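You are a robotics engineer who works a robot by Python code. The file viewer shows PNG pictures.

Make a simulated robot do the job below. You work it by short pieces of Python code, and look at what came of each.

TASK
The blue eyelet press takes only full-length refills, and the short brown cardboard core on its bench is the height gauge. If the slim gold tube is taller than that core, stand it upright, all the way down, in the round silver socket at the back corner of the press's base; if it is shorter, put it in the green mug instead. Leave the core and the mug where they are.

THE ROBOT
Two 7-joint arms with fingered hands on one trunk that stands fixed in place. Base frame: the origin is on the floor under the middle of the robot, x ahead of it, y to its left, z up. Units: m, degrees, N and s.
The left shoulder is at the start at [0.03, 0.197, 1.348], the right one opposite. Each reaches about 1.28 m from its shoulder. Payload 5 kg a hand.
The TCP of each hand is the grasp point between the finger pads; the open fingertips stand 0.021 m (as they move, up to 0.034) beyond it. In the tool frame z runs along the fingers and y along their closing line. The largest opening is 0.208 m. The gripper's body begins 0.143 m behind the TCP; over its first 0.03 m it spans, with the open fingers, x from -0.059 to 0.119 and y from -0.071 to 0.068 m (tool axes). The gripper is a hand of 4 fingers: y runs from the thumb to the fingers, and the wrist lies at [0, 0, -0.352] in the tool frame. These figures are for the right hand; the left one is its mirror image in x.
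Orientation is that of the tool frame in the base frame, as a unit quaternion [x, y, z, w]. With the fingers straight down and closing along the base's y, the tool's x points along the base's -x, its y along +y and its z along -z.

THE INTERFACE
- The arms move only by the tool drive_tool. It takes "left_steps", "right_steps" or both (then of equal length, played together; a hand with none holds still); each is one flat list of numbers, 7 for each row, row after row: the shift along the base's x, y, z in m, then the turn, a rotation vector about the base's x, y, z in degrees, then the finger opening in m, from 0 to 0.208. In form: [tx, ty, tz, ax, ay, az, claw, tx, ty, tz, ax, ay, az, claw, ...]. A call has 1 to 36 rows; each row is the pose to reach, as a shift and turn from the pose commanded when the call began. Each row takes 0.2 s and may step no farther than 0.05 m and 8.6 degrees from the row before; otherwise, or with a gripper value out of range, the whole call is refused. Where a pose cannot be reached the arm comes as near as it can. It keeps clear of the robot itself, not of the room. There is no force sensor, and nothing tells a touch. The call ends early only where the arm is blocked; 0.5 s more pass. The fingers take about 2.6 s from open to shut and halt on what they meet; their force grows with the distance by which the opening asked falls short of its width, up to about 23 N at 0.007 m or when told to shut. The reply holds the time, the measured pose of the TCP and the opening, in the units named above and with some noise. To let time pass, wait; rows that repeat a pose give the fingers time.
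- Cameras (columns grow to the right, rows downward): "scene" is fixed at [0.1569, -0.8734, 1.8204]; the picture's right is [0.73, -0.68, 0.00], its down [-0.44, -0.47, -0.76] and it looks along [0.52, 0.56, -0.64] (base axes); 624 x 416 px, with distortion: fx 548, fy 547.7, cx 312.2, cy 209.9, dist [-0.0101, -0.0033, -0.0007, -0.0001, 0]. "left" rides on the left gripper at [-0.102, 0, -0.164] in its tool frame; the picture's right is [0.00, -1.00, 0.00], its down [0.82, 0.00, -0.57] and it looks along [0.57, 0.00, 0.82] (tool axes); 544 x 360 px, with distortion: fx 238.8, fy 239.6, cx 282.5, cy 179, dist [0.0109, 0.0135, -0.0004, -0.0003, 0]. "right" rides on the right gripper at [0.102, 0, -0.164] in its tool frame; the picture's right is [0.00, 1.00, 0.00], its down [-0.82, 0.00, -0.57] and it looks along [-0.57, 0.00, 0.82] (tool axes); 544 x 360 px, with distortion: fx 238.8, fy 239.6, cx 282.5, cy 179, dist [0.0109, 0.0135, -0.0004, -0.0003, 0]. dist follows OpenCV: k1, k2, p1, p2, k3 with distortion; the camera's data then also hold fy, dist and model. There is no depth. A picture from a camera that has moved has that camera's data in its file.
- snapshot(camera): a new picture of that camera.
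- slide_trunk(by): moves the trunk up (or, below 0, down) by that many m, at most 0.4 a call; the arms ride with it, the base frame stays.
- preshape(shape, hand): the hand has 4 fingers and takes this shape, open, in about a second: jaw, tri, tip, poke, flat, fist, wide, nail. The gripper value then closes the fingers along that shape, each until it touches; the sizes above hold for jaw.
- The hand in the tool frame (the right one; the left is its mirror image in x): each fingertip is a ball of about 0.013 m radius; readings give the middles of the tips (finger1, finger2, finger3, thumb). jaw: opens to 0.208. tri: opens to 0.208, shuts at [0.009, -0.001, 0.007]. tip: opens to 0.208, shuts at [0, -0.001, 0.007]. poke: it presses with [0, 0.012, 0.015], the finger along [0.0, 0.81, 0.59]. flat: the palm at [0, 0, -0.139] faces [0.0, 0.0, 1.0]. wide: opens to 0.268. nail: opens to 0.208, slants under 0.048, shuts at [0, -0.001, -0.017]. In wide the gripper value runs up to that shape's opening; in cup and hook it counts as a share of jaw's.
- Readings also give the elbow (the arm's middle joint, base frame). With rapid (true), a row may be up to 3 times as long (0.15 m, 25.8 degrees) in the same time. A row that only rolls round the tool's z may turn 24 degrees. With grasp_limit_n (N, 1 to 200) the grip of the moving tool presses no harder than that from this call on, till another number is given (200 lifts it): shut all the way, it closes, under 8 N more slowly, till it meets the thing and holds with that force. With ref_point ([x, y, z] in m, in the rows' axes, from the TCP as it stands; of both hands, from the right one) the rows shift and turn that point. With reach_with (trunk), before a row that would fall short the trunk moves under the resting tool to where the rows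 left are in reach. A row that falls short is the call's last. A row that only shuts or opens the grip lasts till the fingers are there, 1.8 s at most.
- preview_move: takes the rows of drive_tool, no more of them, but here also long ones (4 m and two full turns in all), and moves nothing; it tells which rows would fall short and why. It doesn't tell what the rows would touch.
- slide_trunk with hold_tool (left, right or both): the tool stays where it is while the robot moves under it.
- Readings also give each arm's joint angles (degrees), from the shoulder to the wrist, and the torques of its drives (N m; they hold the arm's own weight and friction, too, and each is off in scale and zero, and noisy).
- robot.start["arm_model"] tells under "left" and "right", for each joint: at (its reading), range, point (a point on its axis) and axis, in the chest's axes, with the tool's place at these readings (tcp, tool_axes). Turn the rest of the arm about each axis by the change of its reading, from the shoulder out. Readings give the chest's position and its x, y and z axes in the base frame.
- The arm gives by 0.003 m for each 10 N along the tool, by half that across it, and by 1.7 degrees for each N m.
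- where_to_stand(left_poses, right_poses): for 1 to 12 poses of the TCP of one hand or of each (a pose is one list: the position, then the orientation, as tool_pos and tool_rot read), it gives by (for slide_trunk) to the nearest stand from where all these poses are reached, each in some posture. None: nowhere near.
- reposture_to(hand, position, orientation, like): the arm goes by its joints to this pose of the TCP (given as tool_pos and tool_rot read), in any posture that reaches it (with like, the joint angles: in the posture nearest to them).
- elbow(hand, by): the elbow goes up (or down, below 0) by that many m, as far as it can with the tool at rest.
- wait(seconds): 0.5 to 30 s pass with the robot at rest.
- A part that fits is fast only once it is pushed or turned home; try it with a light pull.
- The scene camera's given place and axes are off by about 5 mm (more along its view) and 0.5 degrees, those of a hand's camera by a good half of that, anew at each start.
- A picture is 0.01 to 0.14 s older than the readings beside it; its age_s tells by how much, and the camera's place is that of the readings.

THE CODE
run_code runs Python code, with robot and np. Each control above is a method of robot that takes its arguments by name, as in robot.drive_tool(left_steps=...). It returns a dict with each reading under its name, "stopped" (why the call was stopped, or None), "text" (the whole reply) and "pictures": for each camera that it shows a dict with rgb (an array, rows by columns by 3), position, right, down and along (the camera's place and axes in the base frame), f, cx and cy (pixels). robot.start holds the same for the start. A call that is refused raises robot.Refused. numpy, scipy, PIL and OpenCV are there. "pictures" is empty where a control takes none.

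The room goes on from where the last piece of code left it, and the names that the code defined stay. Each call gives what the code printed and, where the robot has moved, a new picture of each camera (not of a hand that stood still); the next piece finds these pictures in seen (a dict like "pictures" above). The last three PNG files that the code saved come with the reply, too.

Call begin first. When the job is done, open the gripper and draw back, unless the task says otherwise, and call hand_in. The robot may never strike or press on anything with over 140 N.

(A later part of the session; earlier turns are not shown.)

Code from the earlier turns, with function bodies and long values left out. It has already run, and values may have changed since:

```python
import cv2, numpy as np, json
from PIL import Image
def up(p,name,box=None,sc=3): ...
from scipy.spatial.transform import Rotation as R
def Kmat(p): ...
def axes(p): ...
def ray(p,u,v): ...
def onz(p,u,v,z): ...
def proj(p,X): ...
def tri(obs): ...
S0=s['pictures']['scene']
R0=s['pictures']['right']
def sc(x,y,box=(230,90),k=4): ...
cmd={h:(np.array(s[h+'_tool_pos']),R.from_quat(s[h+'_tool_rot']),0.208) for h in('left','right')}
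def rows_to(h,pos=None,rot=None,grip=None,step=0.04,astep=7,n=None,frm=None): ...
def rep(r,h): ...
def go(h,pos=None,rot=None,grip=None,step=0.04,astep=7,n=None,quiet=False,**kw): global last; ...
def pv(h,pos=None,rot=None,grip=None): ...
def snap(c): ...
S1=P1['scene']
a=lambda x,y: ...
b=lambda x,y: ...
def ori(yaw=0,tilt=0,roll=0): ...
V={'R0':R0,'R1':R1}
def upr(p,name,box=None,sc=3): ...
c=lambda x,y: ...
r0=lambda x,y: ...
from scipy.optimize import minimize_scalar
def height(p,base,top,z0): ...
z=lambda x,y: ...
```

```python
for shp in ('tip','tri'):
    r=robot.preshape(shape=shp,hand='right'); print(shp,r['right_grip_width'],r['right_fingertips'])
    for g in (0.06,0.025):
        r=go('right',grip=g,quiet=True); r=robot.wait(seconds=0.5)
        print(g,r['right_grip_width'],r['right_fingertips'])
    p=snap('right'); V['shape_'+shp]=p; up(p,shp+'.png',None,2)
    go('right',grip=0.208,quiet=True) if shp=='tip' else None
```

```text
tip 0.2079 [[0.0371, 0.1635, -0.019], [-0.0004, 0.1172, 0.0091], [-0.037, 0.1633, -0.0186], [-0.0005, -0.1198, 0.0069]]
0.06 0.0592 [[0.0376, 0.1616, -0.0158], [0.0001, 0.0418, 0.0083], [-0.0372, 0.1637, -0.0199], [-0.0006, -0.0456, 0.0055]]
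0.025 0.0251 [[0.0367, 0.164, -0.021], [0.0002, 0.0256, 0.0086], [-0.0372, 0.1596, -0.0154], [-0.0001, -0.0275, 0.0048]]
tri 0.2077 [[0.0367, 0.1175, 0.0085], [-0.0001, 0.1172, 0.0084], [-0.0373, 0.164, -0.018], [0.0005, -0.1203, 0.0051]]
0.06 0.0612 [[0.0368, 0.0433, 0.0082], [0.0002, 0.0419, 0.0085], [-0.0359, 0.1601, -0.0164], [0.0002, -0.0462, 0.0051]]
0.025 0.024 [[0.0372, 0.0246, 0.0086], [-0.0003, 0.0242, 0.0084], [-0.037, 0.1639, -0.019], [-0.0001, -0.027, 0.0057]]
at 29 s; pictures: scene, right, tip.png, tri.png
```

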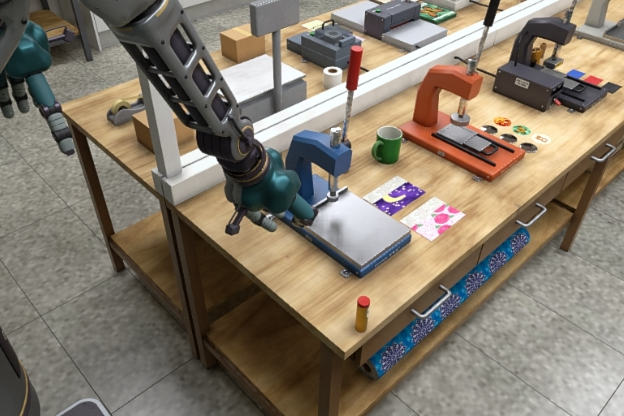

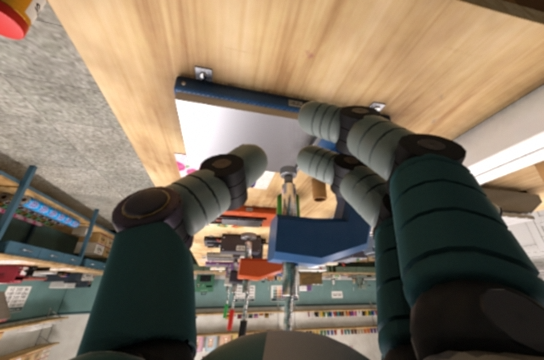

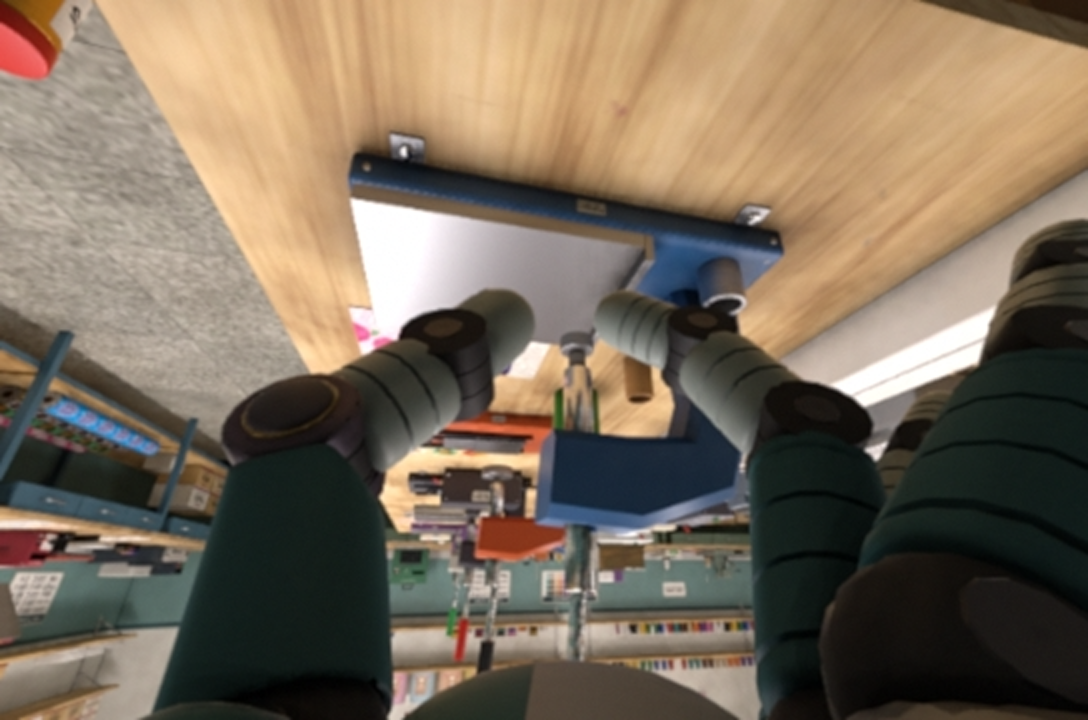

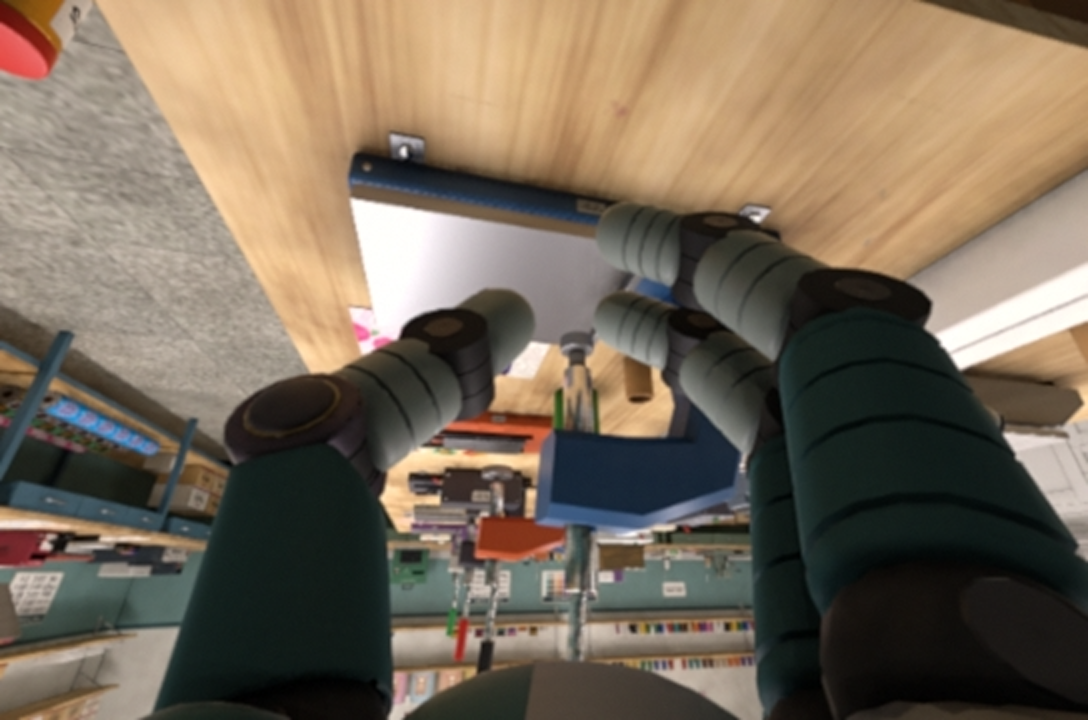

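```python
r=robot.preshape(shape='tip',hand='right'); cmd['right']=(cmd['right'][0],cmd['right'][1],0.208)
def view(name,pos,rot,grip=None,h='right'):
    go(h,pos,rot,grip); r=robot.wait(seconds=0.5)
    V[name]=snap(h); V[name]['tool']=(np.array(r[h+'_tool_pos']),R.from_quat(r[h+'_tool_rot']))
    return V[name]
view('R4',[0.80,-0.05,0.99],ori(20,20),0.12)
view('R5',[0.84,0.03,0.97],ori(0,25))
up(V['R4'],'a.png',None,2.5);up(V['R5'],'b.png',None,2.5)
```

```text
right t 32.5 pos [ 0.8001 -0.0492  0.9885] rot [-0.169  0.97   0.03   0.173] w 0.121 stopped None
   q [-18.6, 48.8, -14.5, 99.5, -16.9, 16.2, -87.1] elbow [0.4032, -0.1894, 1.6518]
right t 34.1 pos [0.8411 0.0298 0.9709] rot [ 0.002  0.976 -0.002  0.216] w 0.1202 stopped None
   q [-37.0, 61.1, -29.8, 92.9, -7.6, 13.3, -61.9] elbow [0.3916, -0.0356, 1.6199]
at 35 s; pictures: scene, right, a.png, b.png
```

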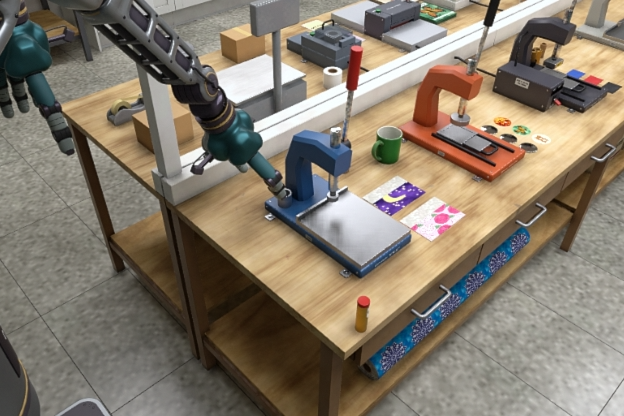

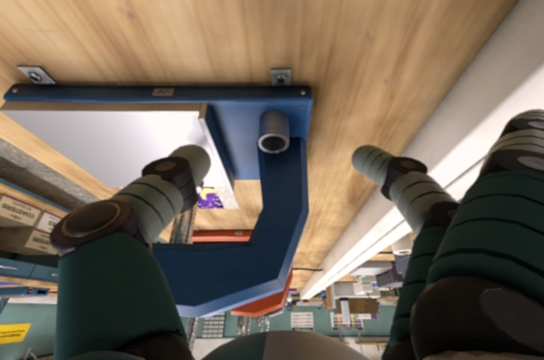

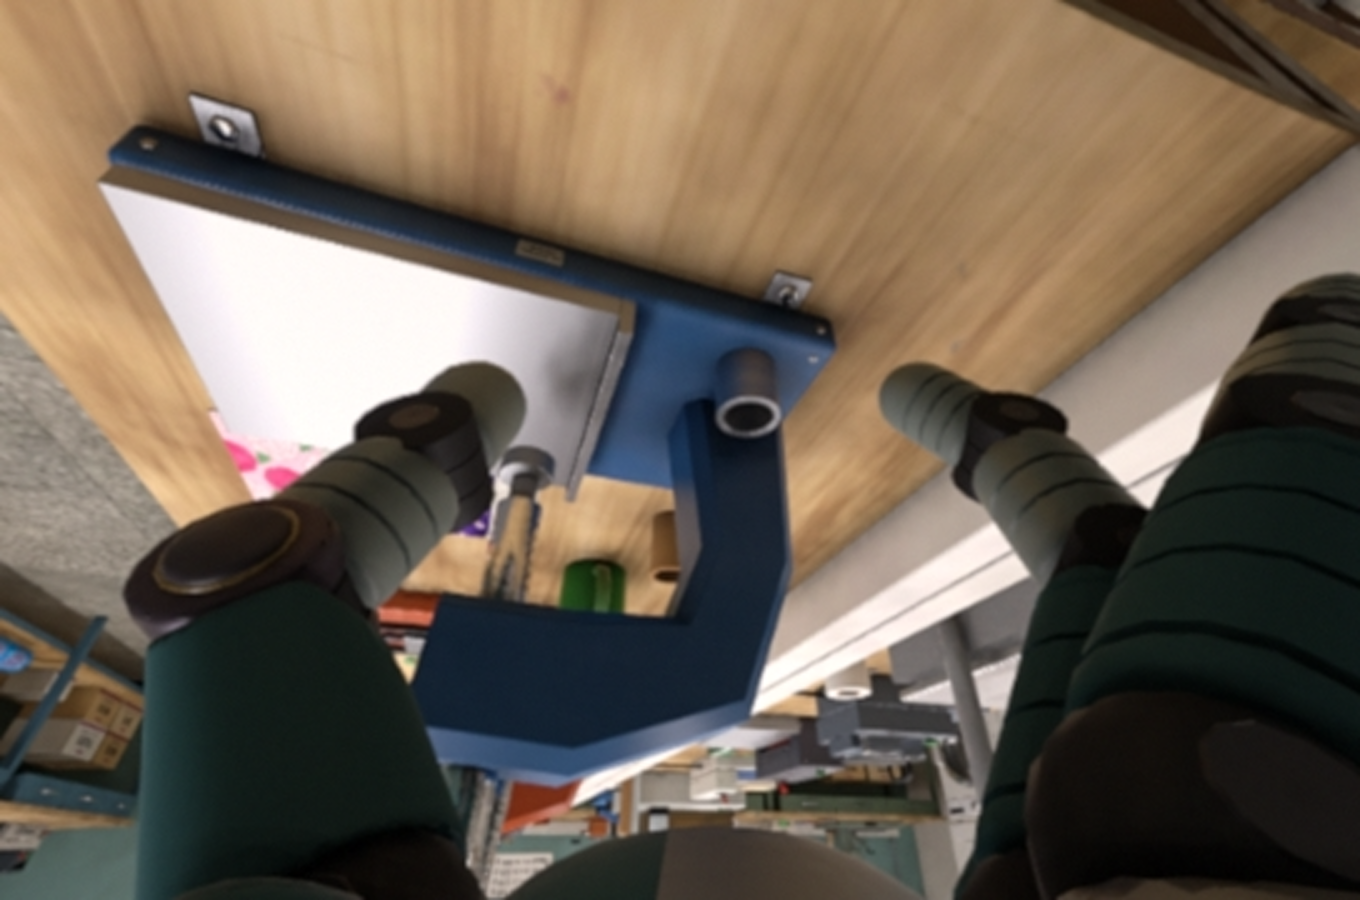

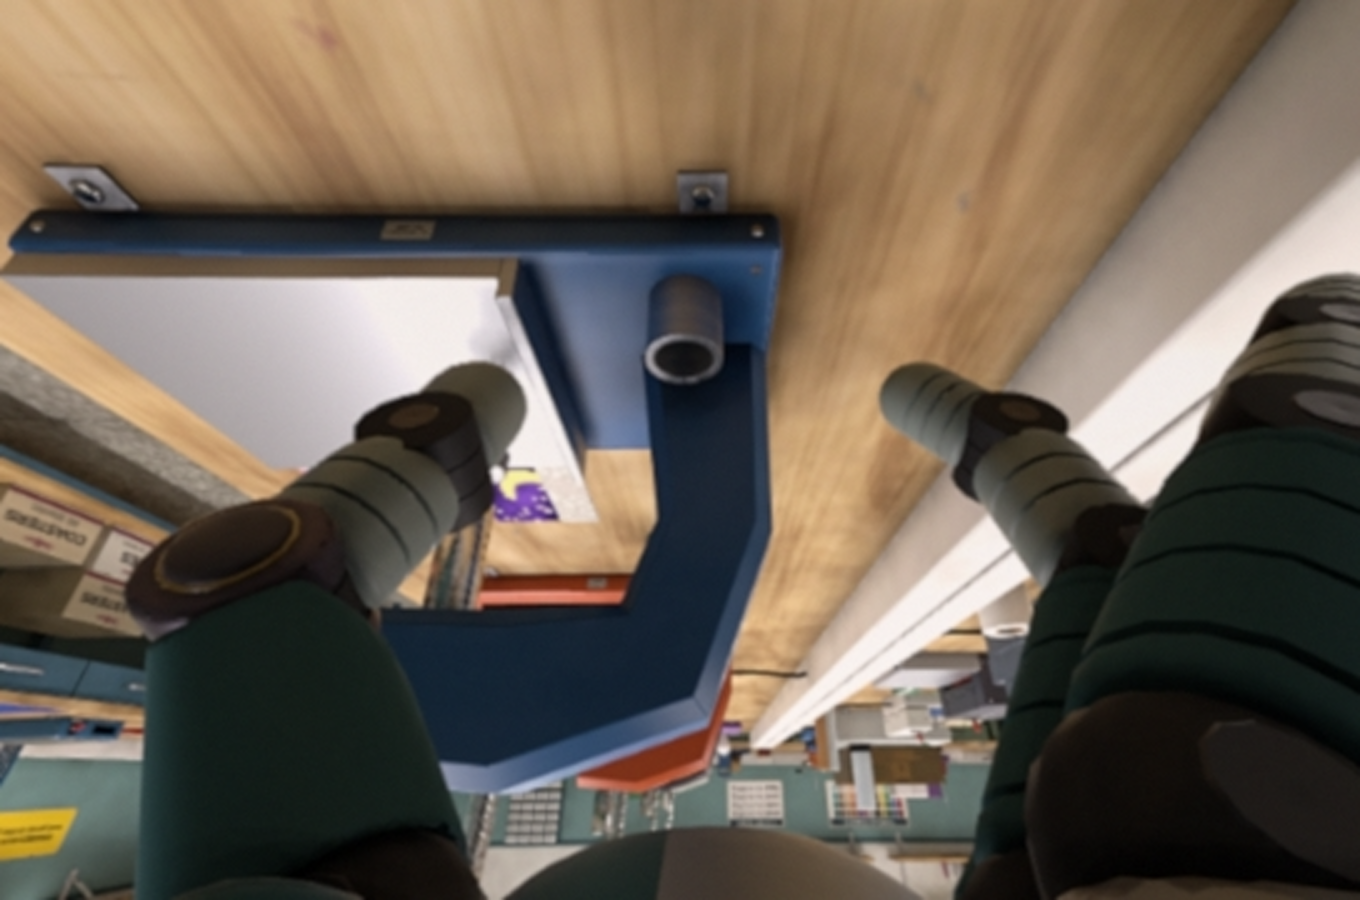

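```python
k=lambda n,x,y:(V[n],*sc(x,y,(0,0),2.5))
print('socket',tri([k('R2',1000,337),k('R3',903,380),k('R4',749,417),k('R5',684,358)]))
print('screw',tri([k('R3',965,301),k('R4',821,330),k('R5',757,231)]))
print('screw2',tri([k('R2',677,226),k('R3',454,207),k('R4',147,144),k('R5',37,227)]))
print('screwtop',tri([k('R3',958,326),k('R4',812,359),k('R5',756,270)]))
print('knot',tri([k('R2',908,160),k('R3',773,136),k('R4',562,96),k('R5',326,37)]))
print('throat',tri([k('R3',864,549),k('R4',688,621),k('R5',626,612)]))
print('head top',tri([k('R3',790,644),k('R4',574,745),k('R5',488,765)]))
print('col base',tri([k('R3',838,365),k('R4',687,402)]))
print('col shoulder',tri([k('R3',912,610),k('R4',746,700),k('R5',695,697)]))
```

```text
socket (array([0.9212, 0.0204, 0.8821]), [0.0016, 0.0008, 0.0024, 0.001])
screw (array([0.8839, 0.0567, 0.8325]), [0.0006, 0.0011, 0.0006])
screw2 (array([ 0.8833, -0.2888,  0.835 ]), [0.001, 0.0009, 0.0017, 0.0009])
screwtop (array([0.8965, 0.0564, 0.8458]), [0.0007, 0.001, 0.0003])
knot (array([ 0.8076, -0.1184,  0.8137]), [0.0013, 0.0006, 0.0022, 0.0015])
throat (array([ 0.9548, -0.0057,  1.0015]), [0.0022, 0.0018, 0.0013])
head top (array([ 0.9616, -0.059 ,  1.0629]), [0.0029, 0.0038, 0.0017])
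col base (array([ 0.9678, -0.0035,  0.8432]), [0.0, 0.0])
col shoulder (array([0.957 , 0.0265, 1.0385]), [0.0013, 0.0018, 0.0006])
at 35 s; pictures: none, as the robot has not moved
```

```python
view('R6',[0.85,0.02,1.00],ori(0,0))
view('R7',[0.84,0.05,0.96],ori(-25,25))
view('R8',[0.86,0.02,0.93],ori(0,25))
up(V['R6'],'a.png',None,2.5);up(V['R7'],'b.png',None,2.5);up(V['R8'],'c.png',None,2.5)
```

```text
right t 35.9 pos [0.8497 0.02   0.9998] rot [0.001 1.    0.    0.003] w 0.1202 stopped None
   q [-22.4, 67.0, -17.2, 59.7, -4.2, 59.1, -72.8] elbow [0.4583, -0.0949, 1.5447]
right t 38.4 pos [0.8408 0.0502 0.96  ] rot [ 0.211  0.952 -0.047  0.214] w 0.1202 stopped None
   q [-46.2, 70.8, -38.5, 84.3, -4.5, 25.0, -32.0] elbow [0.3677, 0.0552, 1.5745]
right t 40.9 pos [0.8594 0.0199 0.9315] rot [ 0.     0.976 -0.001  0.219] w 0.1202 stopped None
   q [-32.2, 64.2, -26.5, 89.4, -16.4, 12.1, -55.3] elbow [0.4188, -0.0466, 1.5895]
at 41 s; pictures: scene, right, a.png, b.png, c.png
```

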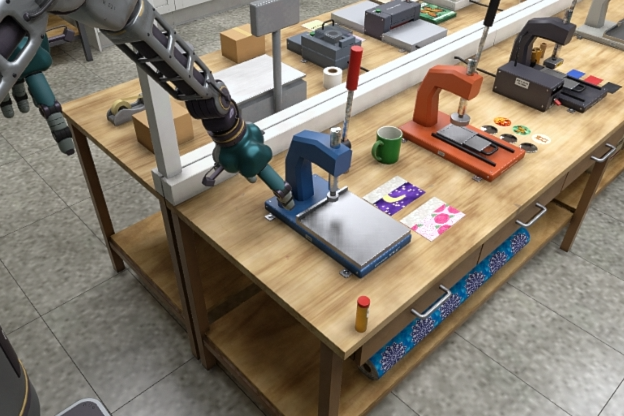

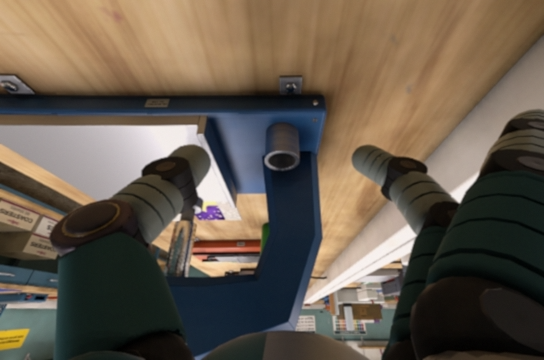

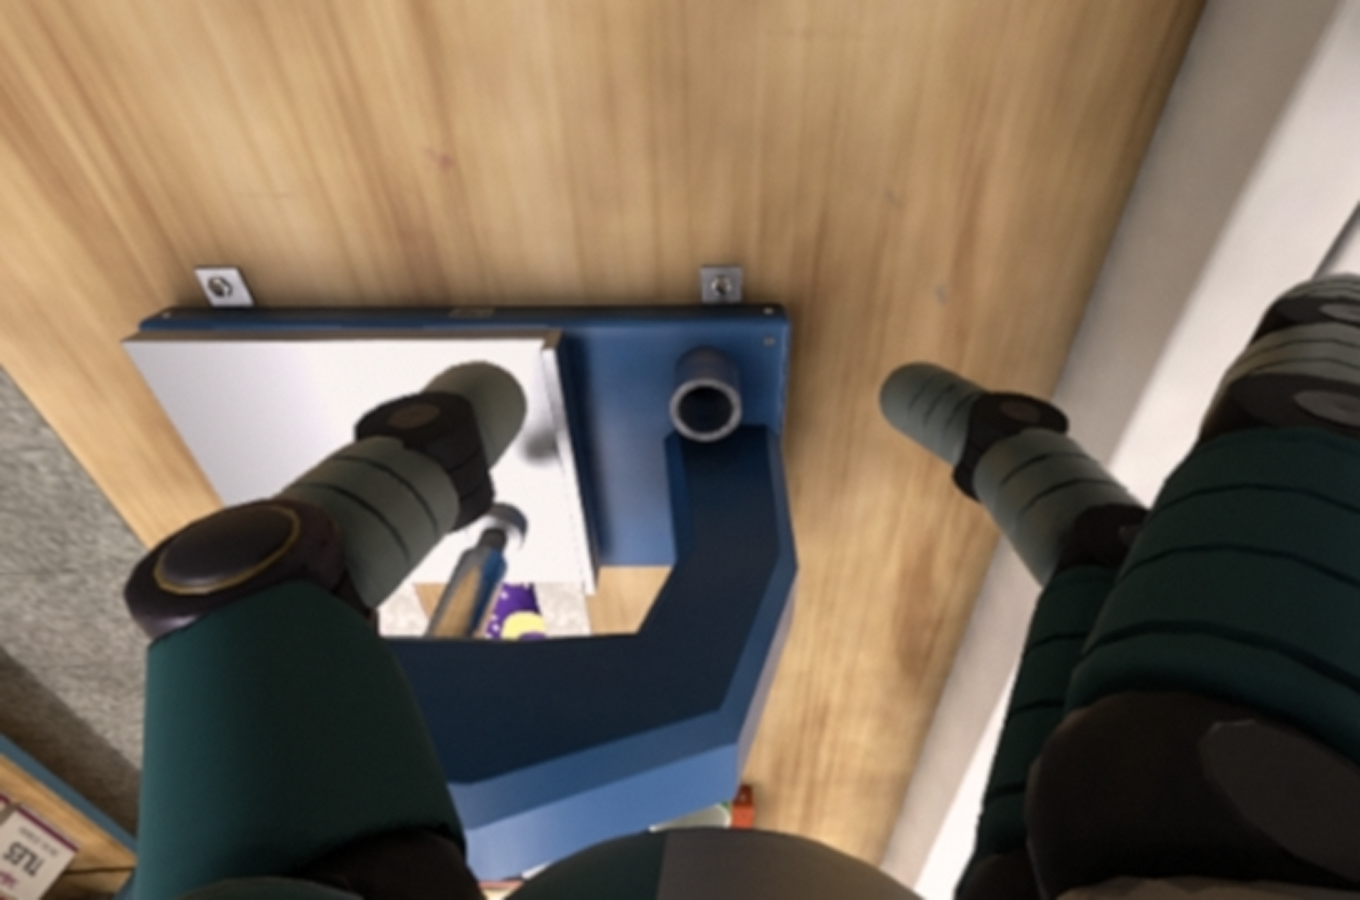

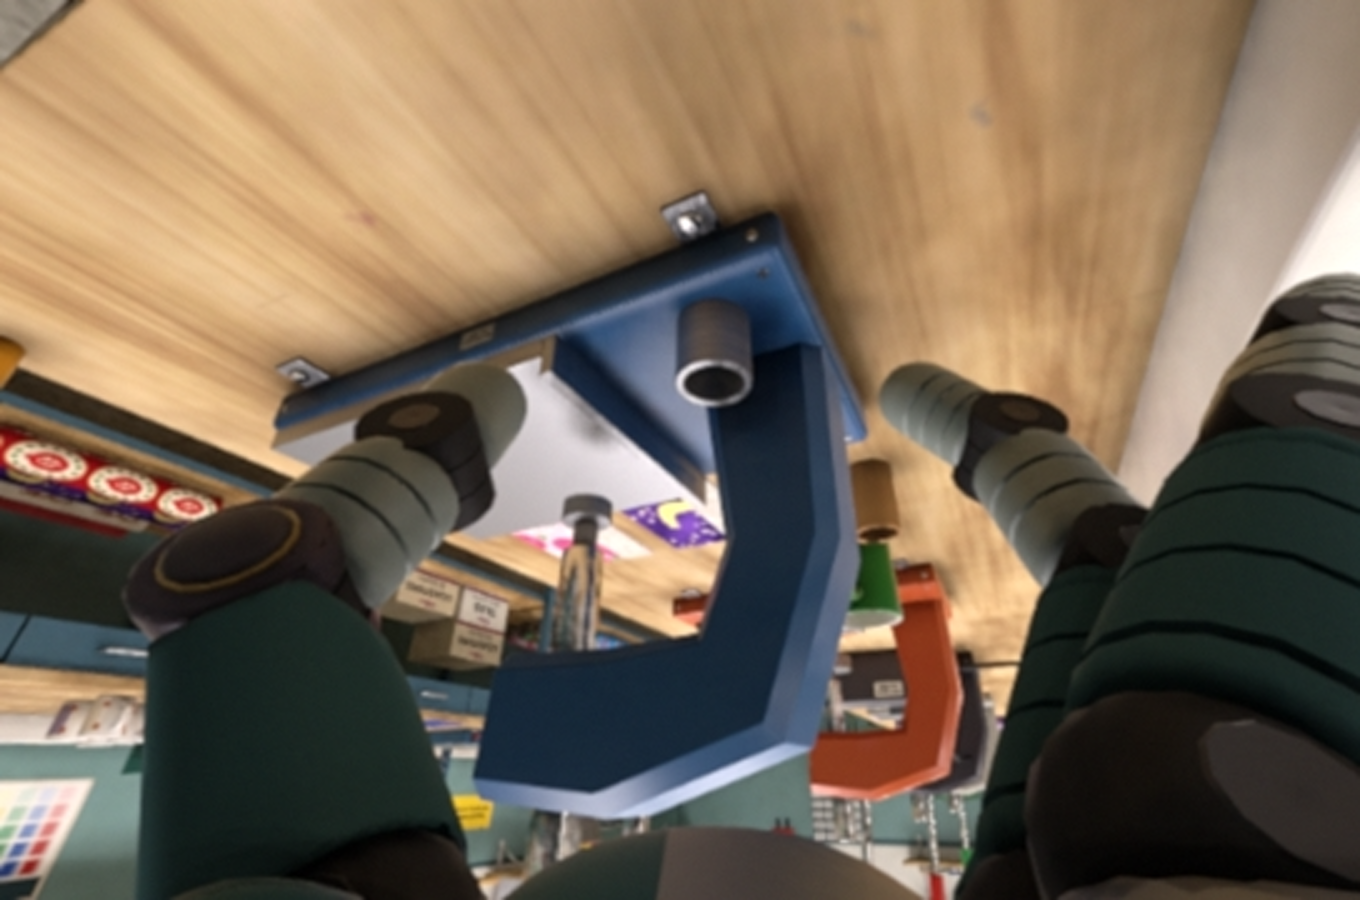

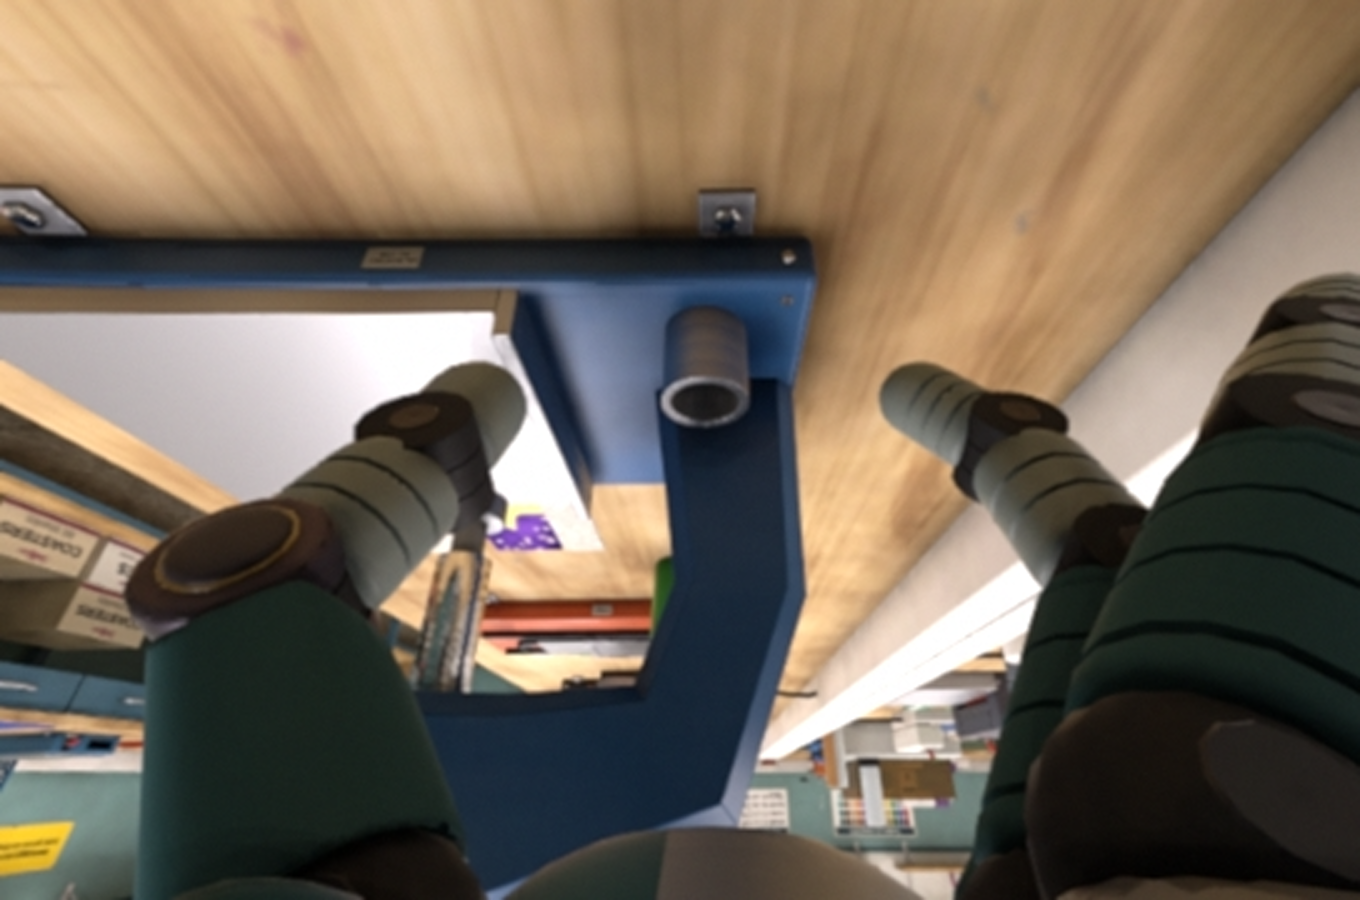

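```python
go('right',[0.78,0.0,1.0],ori(0,25))
view('R9',[0.75,-0.39,0.99],ori(0,0))
view('R10',[0.75,-0.43,0.975],ori(40,15))
view('R11',[0.72,-0.40,0.95],ori(0,25))
up(V['R9'],'a.png',None,2.5);up(V['R10'],'b.png',None,2.5);up(V['R11'],'c.png',None,2.5)
```

```text
right t 43.2 pos [0.7799 0.0002 1.0019] rot [ 0.     0.976 -0.001  0.219] w 0.1202 stopped None
   q [-39.8, 53.3, -31.0, 105.1, -17.7, 9.0, -53.6] elbow [0.3556, -0.0588, 1.6747]
right t 46.5 pos [ 0.7481 -0.3879  0.9899] rot [0. 1. 0. 0.] w 0.1202 stopped None
   q [5.9, 45.2, -12.8, 84.7, -14.3, 46.4, -95.1] elbow [0.3952, -0.3479, 1.6206]
right t 49.7 pos [ 0.7491 -0.4276  0.976 ] rot [-0.339  0.931  0.047  0.125] w 0.1202 stopped None
   q [29.3, 40.9, 8.2, 91.0, -17.0, 34.5, -143.0] elbow [0.3338, -0.465, 1.6045]
right t 51.8 pos [ 0.7188 -0.3986  0.9507] rot [0.002 0.975 0.001 0.223] w 0.1202 stopped None
   q [10.6, 37.1, -14.2, 113.9, -7.3, -1.5, -106.6] elbow [0.3432, -0.3841, 1.6613]
at 52 s; pictures: scene, right, a.png, b.png, c.png
```

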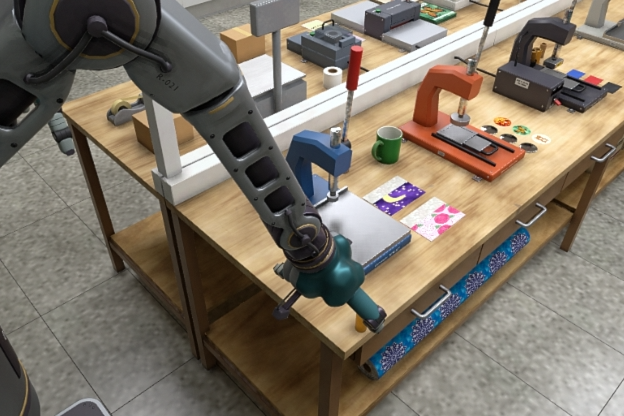

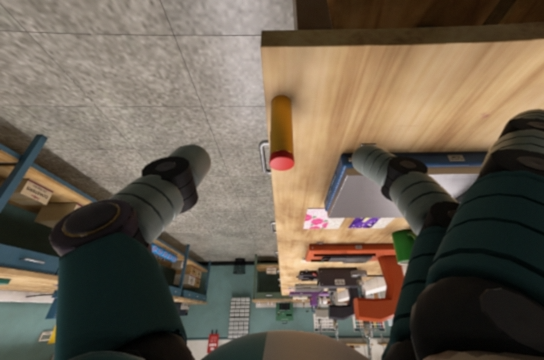

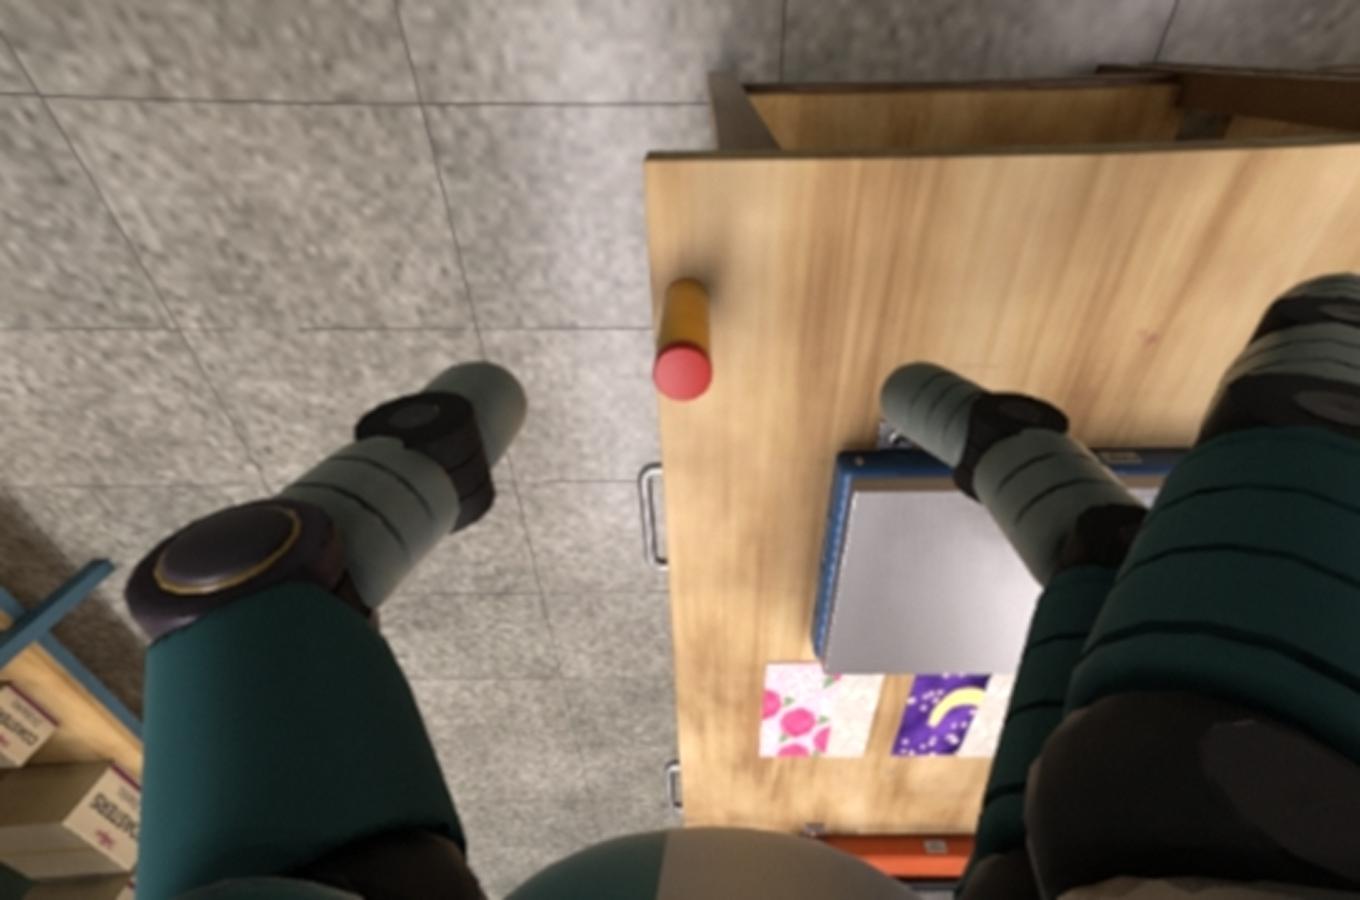

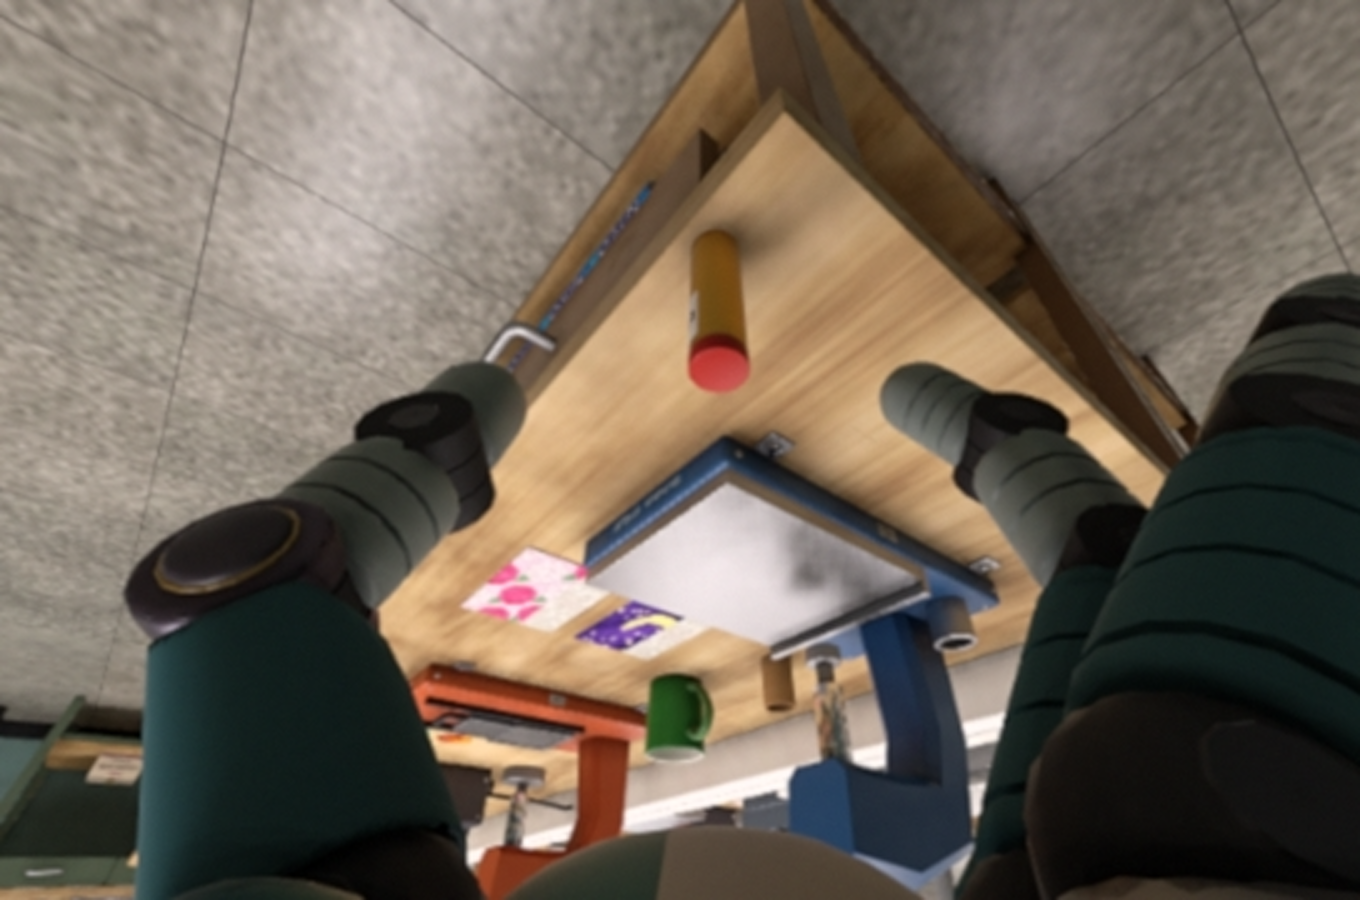

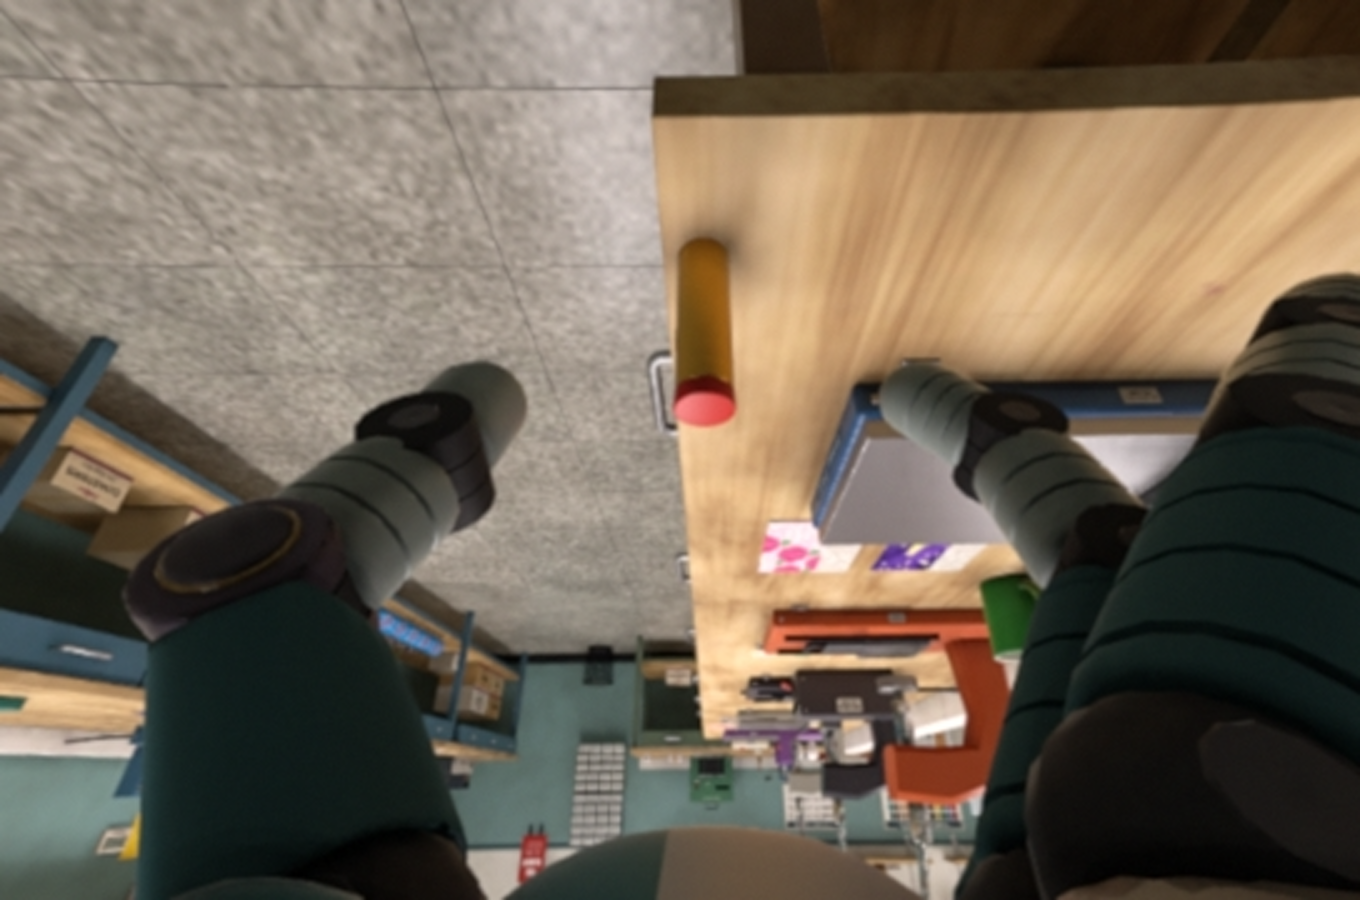

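```python
from scipy.optimize import least_squares
kk=lambda x,y:sc(x,y,(0,0),2.5); k0=lambda x,y:sc(x,y,(0,0),2); k1=lambda x,y:sc(x,y,(190,150),5)
OBS={
'cap':{'R0':k0(787,289),'R1':k1(137,319),'R2':kk(508,161),'R9':kk(683,373),'R10':kk(719,369),'R11':kk(705,408)},
'corner':{'R0':k0(745,168),'R1':k1(116,74),'R9':kk(645,160),'R10':kk(785,110),'R11':kk(653,116)},
'socket':{'R1':k1(962,473),'R2':kk(1000,337),'R3':kk(903,380),'R4':kk(749,417),'R5':kk(684,358),'R6':kk(706,410),'R7':kk(715,382),'R8':kk(705,401),'R10':kk(956,641)},
'screw':{'R3':kk(965,301),'R4':kk(821,330),'R5':kk(757,231),'R6':kk(768,311),'R7':kk(752,236),'R8':kk(789,257)},
'screw2':{'R1':k1(396,361),'R2':kk(677,226),'R3':kk(454,207),'R4':kk(147,144),'R5':kk(37,227),'R6':kk(167,316),'R7':kk(284,409),'R9':kk(859,461),'R10':kk(738,454)},
'screwtop':{'R3':kk(958,326),'R4':kk(812,359),'R5':kk(756,270),'R6':kk(769,342),'R7':kk(763,273),'R8':kk(787,300)},
'knot':{'R1':k1(708,233),'R2':kk(908,160),'R3':kk(773,136),'R4':kk(562,96),'R5':kk(326,37),'R6':kk(446,160),'R7':kk(366,217),'R8':kk(291,41),'R9':kk(1150,338),'R11':kk(1218,290)},
'label':{'R1':k1(702,358),'R2':kk(872,249),'R3':kk(737,259),'R4':kk(540,253),'R5':kk(408,230),'R6':kk(472,313),'R7':kk(477,336),'R8':kk(393,257),'R9':kk(1119,457),'R10':kk(888,533),'R11':kk(1140,395)},
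'spot':{'R4':kk(963,270),'R5':kk(963,203),'R6':kk(940,293),'R7':kk(981,114),'R8':kk(1022,223)},
'platec':{'R1':k1(382,405),'R2':kk(668,254),'R3':kk(435,247),'R4':kk(99,184),'R6':kk(123,341),'R9':kk(855,491),'R10':kk(728,483),'R11':kk(864,435)},
'card1':{'R1':k1(356,730),'R2':kk(610,424),'R9':kk(759,757),'R10':kk(461,605),'R11':kk(758,573)},
'card0':{'R1':k1(342,602),'R2':kk(611,364),'R3':kk(434,383),'R9':kk(766,663),'R10':kk(527,547),'R11':kk(768,521)},
'coretop':{'R2':z(495,400),'R3':kk(798,497),'R7':kk(880,532),'R10':kk(780,707),'R4':kk(668,576)},
}
def corr(p,m,e=np.zeros(6)):
    A=axes(p); q=dict(p)
    q['position']=np.array(p['position'])+A.T@(m[:3]+e[:3])
    A2=(A.T@R.from_rotvec(m[3:]+e[3:]).as_matrix()).T
    q['right'],q['down'],q['along']=A2; return q
def BA(OBS):
    names=list(OBS); vs=sorted({v for o in OBS.values() for v in o})
    X0=np.array([tri([(V[v],*uv) for v,uv in OBS[n].items()])[0] for n in names])
    def unpack(x): return x[:6],x[6:6+6*len(vs)].reshape(-1,6),x[6+6*len(vs):].reshape(-1,3)
    def f(x):
        m,E,X=unpack(x); res=[]
        for i,v in enumerate(vs):
            q=corr(V[v],m,E[i]); idx=[j for j,n in enumerate(names) if v in OBS[n]]
            res+=list((np.atleast_2d(proj(q,X[idx]))-np.array([OBS[names[j]][v] for j in idx])).ravel()/0.4)
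        res+=list(m[:3]/0.003)+list(m[3:]/np.radians(0.3))+list((E[:,:3]/0.0005).ravel())+list((E[:,3:]/np.radians(0.12)).ravel())
        return np.array(res)
    o=least_squares(f,np.r_[np.zeros(6+6*len(vs)),X0.ravel()],x_scale=0.001,loss='soft_l1',f_scale=2)
    m,E,X=unpack(o.x); C=np.linalg.inv(o.jac.T@o.jac); sd=np.sqrt(np.diag(C))
    print('mount mm',m[:3]*1e3,'deg',np.degrees(m[3:]),'sd',sd[:3]*1e3,np.degrees(sd[3:6]))
    n=sum(2*len(v) for v in OBS.values()); print('rms px',np.sqrt(np.mean(o.fun[:n]**2))*0.4)
    for j,nm in enumerate(names): print(nm,X[j],sd[6+6*len(vs)+3*j:][:3]*1e3)
    print('E rms',E[:,:3].std(0)*1e3,np.degrees(E[:,3:].std(0)))
    return m,dict(zip(vs,E)),dict(zip(names,X))
M,E,PT=BA(OBS)
```

```text
mount mm [ 1.0111 -0.4157 -3.3715] deg [-0.2126  0.1839  0.4396] sd [1.0561 1.2201 1.1925] [0.1271 0.0967 0.0968]
rms px 2.2909284535066265
cap [ 0.7735 -0.3971  0.9111] [0.9913 1.0356 1.4553]
corner [ 0.7006 -0.417   0.8152] [1.1123 1.1209 1.674 ]
socket [0.9164 0.0223 0.8871] [1.0326 1.0149 1.4506]
screw [0.8805 0.0592 0.8366] [1.0859 1.0444 1.6042]
screw2 [ 0.8804 -0.2856  0.8359] [1.0726 1.1044 1.4652]
screwtop [0.8938 0.0592 0.849 ] [1.1122 1.0346 1.59  ]
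knot [ 0.8032 -0.1144  0.8182] [0.9939 1.1094 1.3876]
label [ 0.88   -0.1131  0.8353] [0.9636 1.0774 1.4068]
spot [0.8767 0.1636 0.8214] [1.3515 1.1355 1.9249]
platec [ 0.8856 -0.2926  0.8617] [1.0757 1.0854 1.4279]
card1 [ 1.2846 -0.3332  0.8202] [4.7798 1.412  3.0458]
card0 [ 1.1261 -0.3337  0.8178] [2.4053 1.2075 2.1916]
coretop [1.1845 0.0526 0.8789] [2.1289 1.264  1.8585]
E rms [0.1365 0.228  0.1868] [0.0591 0.0555 0.0466]
at 52 s; pictures: none, as the robot has not moved
```

```python
for n,o in OBS.items():
    print(n,{v:tuple(np.round(proj(corr(V[v],M,E[v]),PT[n])-np.array(uv),1).tolist()) for v,uv in o.items()})
```

```text
cap {'R0': (-0.1, -0.3), 'R1': (0.1, 0.0), 'R2': (0.1, 0.6), 'R9': (-0.0, -0.0), 'R10': (0.1, -0.2), 'R11': (-0.1, -0.1)}
corner {'R0': (0.1, 0.1), 'R1': (-0.4, 0.0), 'R9': (-0.1, 0.1), 'R10': (-0.0, 0.5), 'R11': (-0.1, -0.5)}
socket {'R1': (-0.2, -0.1), 'R2': (0.3, -0.1), 'R3': (0.1, 0.2), 'R4': (-0.2, -0.3), 'R5': (-0.0, 0.2), 'R6': (-0.2, 0.1), 'R7': (0.1, -0.1), 'R8': (0.1, -0.1), 'R10': (0.0, 0.2)}
screw {'R3': (0.4, -0.2), 'R4': (0.0, 0.1), 'R5': (-0.1, 0.2), 'R6': (0.0, 0.0), 'R7': (0.2, -0.3), 'R8': (-0.4, 0.1)}
screw2 {'R1': (0.0, 0.6), 'R2': (-0.2, -0.1), 'R3': (-0.1, 0.3), 'R4': (-0.0, 0.5), 'R5': (-0.0, -0.1), 'R6': (0.2, -0.7), 'R7': (-0.0, -0.2), 'R9': (-0.4, -0.1), 'R10': (0.3, -0.0)}
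screwtop {'R3': (-0.3, -0.1), 'R4': (0.4, -0.0), 'R5': (-0.0, -0.0), 'R6': (-0.1, -0.2), 'R7': (0.2, 0.1), 'R8': (-0.2, 0.1)}
knot {'R1': (0.3, 0.0), 'R2': (0.8, -0.0), 'R3': (0.7, 0.3), 'R4': (-0.2, -0.6), 'R5': (-0.1, 0.2), 'R6': (-0.6, 0.4), 'R7': (0.1, 0.2), 'R8': (0.2, -0.3), 'R9': (0.3, 0.1), 'R11': (-1.0, -0.1)}
label {'R1': (0.1, 0.2), 'R2': (0.1, 0.0), 'R3': (-0.1, -0.4), 'R4': (0.0, -0.1), 'R5': (-0.0, 0.0), 'R6': (0.0, -0.2), 'R7': (0.0, 0.1), 'R8': (0.0, 0.3), 'R9': (0.1, -0.1), 'R10': (-0.2, -0.4), 'R11': (0.1, 0.2)}
spot {'R4': (-2.3, 30.5), 'R5': (0.3, -0.4), 'R6': (0.3, -0.1), 'R7': (-0.3, 0.0), 'R8': (0.1, -0.2)}
platec {'R1': (-0.0, 0.0), 'R2': (-0.5, -0.2), 'R3': (-0.3, -0.3), 'R4': (0.2, -0.5), 'R6': (0.0, 0.4), 'R9': (-0.1, 0.2), 'R10': (-0.0, -0.2), 'R11': (1.6, 1.3)}
card1 {'R1': (0.1, -0.2), 'R2': (-0.5, 0.1), 'R9': (0.1, -0.2), 'R10': (-0.2, 0.6), 'R11': (0.2, -0.4)}
card0 {'R1': (0.1, -0.2), 'R2': (0.2, -0.4), 'R3': (-0.1, 0.2), 'R9': (-0.1, 0.4), 'R10': (-0.1, -0.2), 'R11': (0.2, 0.1)}
coretop {'R2': (-0.2, 0.1), 'R3': (-0.0, 0.2), 'R7': (-0.3, 0.1), 'R10': (-0.2, -0.4), 'R4': (1.1, 0.0)}
at 52 s; pictures: none, as the robot has not moved
```

```python
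del OBS['spot']['R4']; del OBS['platec']['R11']; del OBS['coretop']['R4']
M,E,PT=BA(OBS)
def cam(n): return corr(V[n],M,E.get(n,np.zeros(6)))
th=np.linspace(0,2*np.pi,60)
def circ(c,r): return np.array(c)+np.c_[r*np.cos(th),r*np.sin(th),0*th]
def overlay(p,center,half,curves,scl=10):
    u,v=np.round(proj(p,center)).astype(int); x0,y0=max(u-half,0),max(v-half,0)
    im=cv2.resize(np.ascontiguousarray(p['rgb'][y0:y0+2*half,x0:x0+2*half]),None,fx=scl,fy=scl,interpolation=cv2.INTER_CUBIC)
    for cv_,col in curves:
        for q in (np.atleast_2d(proj(p,cv_))-[x0,y0]+.5)*scl-.5: cv2.circle(im,tuple(np.round(q).astype(int).tolist()),1,col,-1)
    return im
So=PT['socket'];Cp=PT['cap']
ims=[overlay(cam(n),So-[0,0,.015],35,[(circ(So,0.019),(255,0,0)),(circ(So,0.014),(0,255,0)),(circ(So-[0,0,.038],0.019),(255,255,0))],7) for n in('R5','R6','R7','R8')]
Image.fromarray(np.vstack([np.hstack(ims[:2]),np.hstack(ims[2:])])).save('a.png')
ims=[overlay(cam(n),Cp-[0,0,.045],45,[(circ(Cp,0.0125),(0,255,0)),(circ(Cp-[0,0,.093],0.012),(0,255,255))],6) for n in('R9','R10','R11')]
Image.fromarray(np.hstack(ims)).save('b.png')
```

```text
mount mm [ 1.2003 -0.5082 -3.3213] deg [-0.1869  0.1744  0.4418] sd [1.0703 1.2168 1.186 ] [0.1265 0.0967 0.0968]
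rms px 0.24260809838219843
cap [ 0.7734 -0.3969  0.9107] [0.9866 1.0398 1.4531]
corner [ 0.7004 -0.4168  0.815 ] [1.107  1.1223 1.6668]
socket [0.9161 0.0224 0.887 ] [1.024  1.0232 1.4463]
screw [0.8803 0.0593 0.8364] [1.0756 1.0524 1.5982]
screw2 [ 0.88   -0.2854  0.8359] [1.0608 1.1064 1.4611]
screwtop [0.8937 0.0592 0.8488] [1.105  1.0425 1.5824]
knot [ 0.803  -0.1143  0.818 ] [0.9831 1.1139 1.3836]
label [ 0.8798 -0.113   0.8352] [0.9552 1.0821 1.4031]
spot [0.8775 0.164  0.8203] [1.3561 1.1343 1.9267]
platec [ 0.885  -0.2921  0.8622] [1.0718 1.0872 1.4227]
card1 [ 1.2847 -0.333   0.8196] [4.7579 1.409  3.0319]
card0 [ 1.1262 -0.3335  0.8173] [2.4079 1.2048 2.199 ]
coretop [1.1838 0.0532 0.8788] [2.0692 1.231  1.8765]
E rms [0.1176 0.2306 0.1606] [0.0625 0.0523 0.0336]
at 52 s; pictures: a.png, b.png
```

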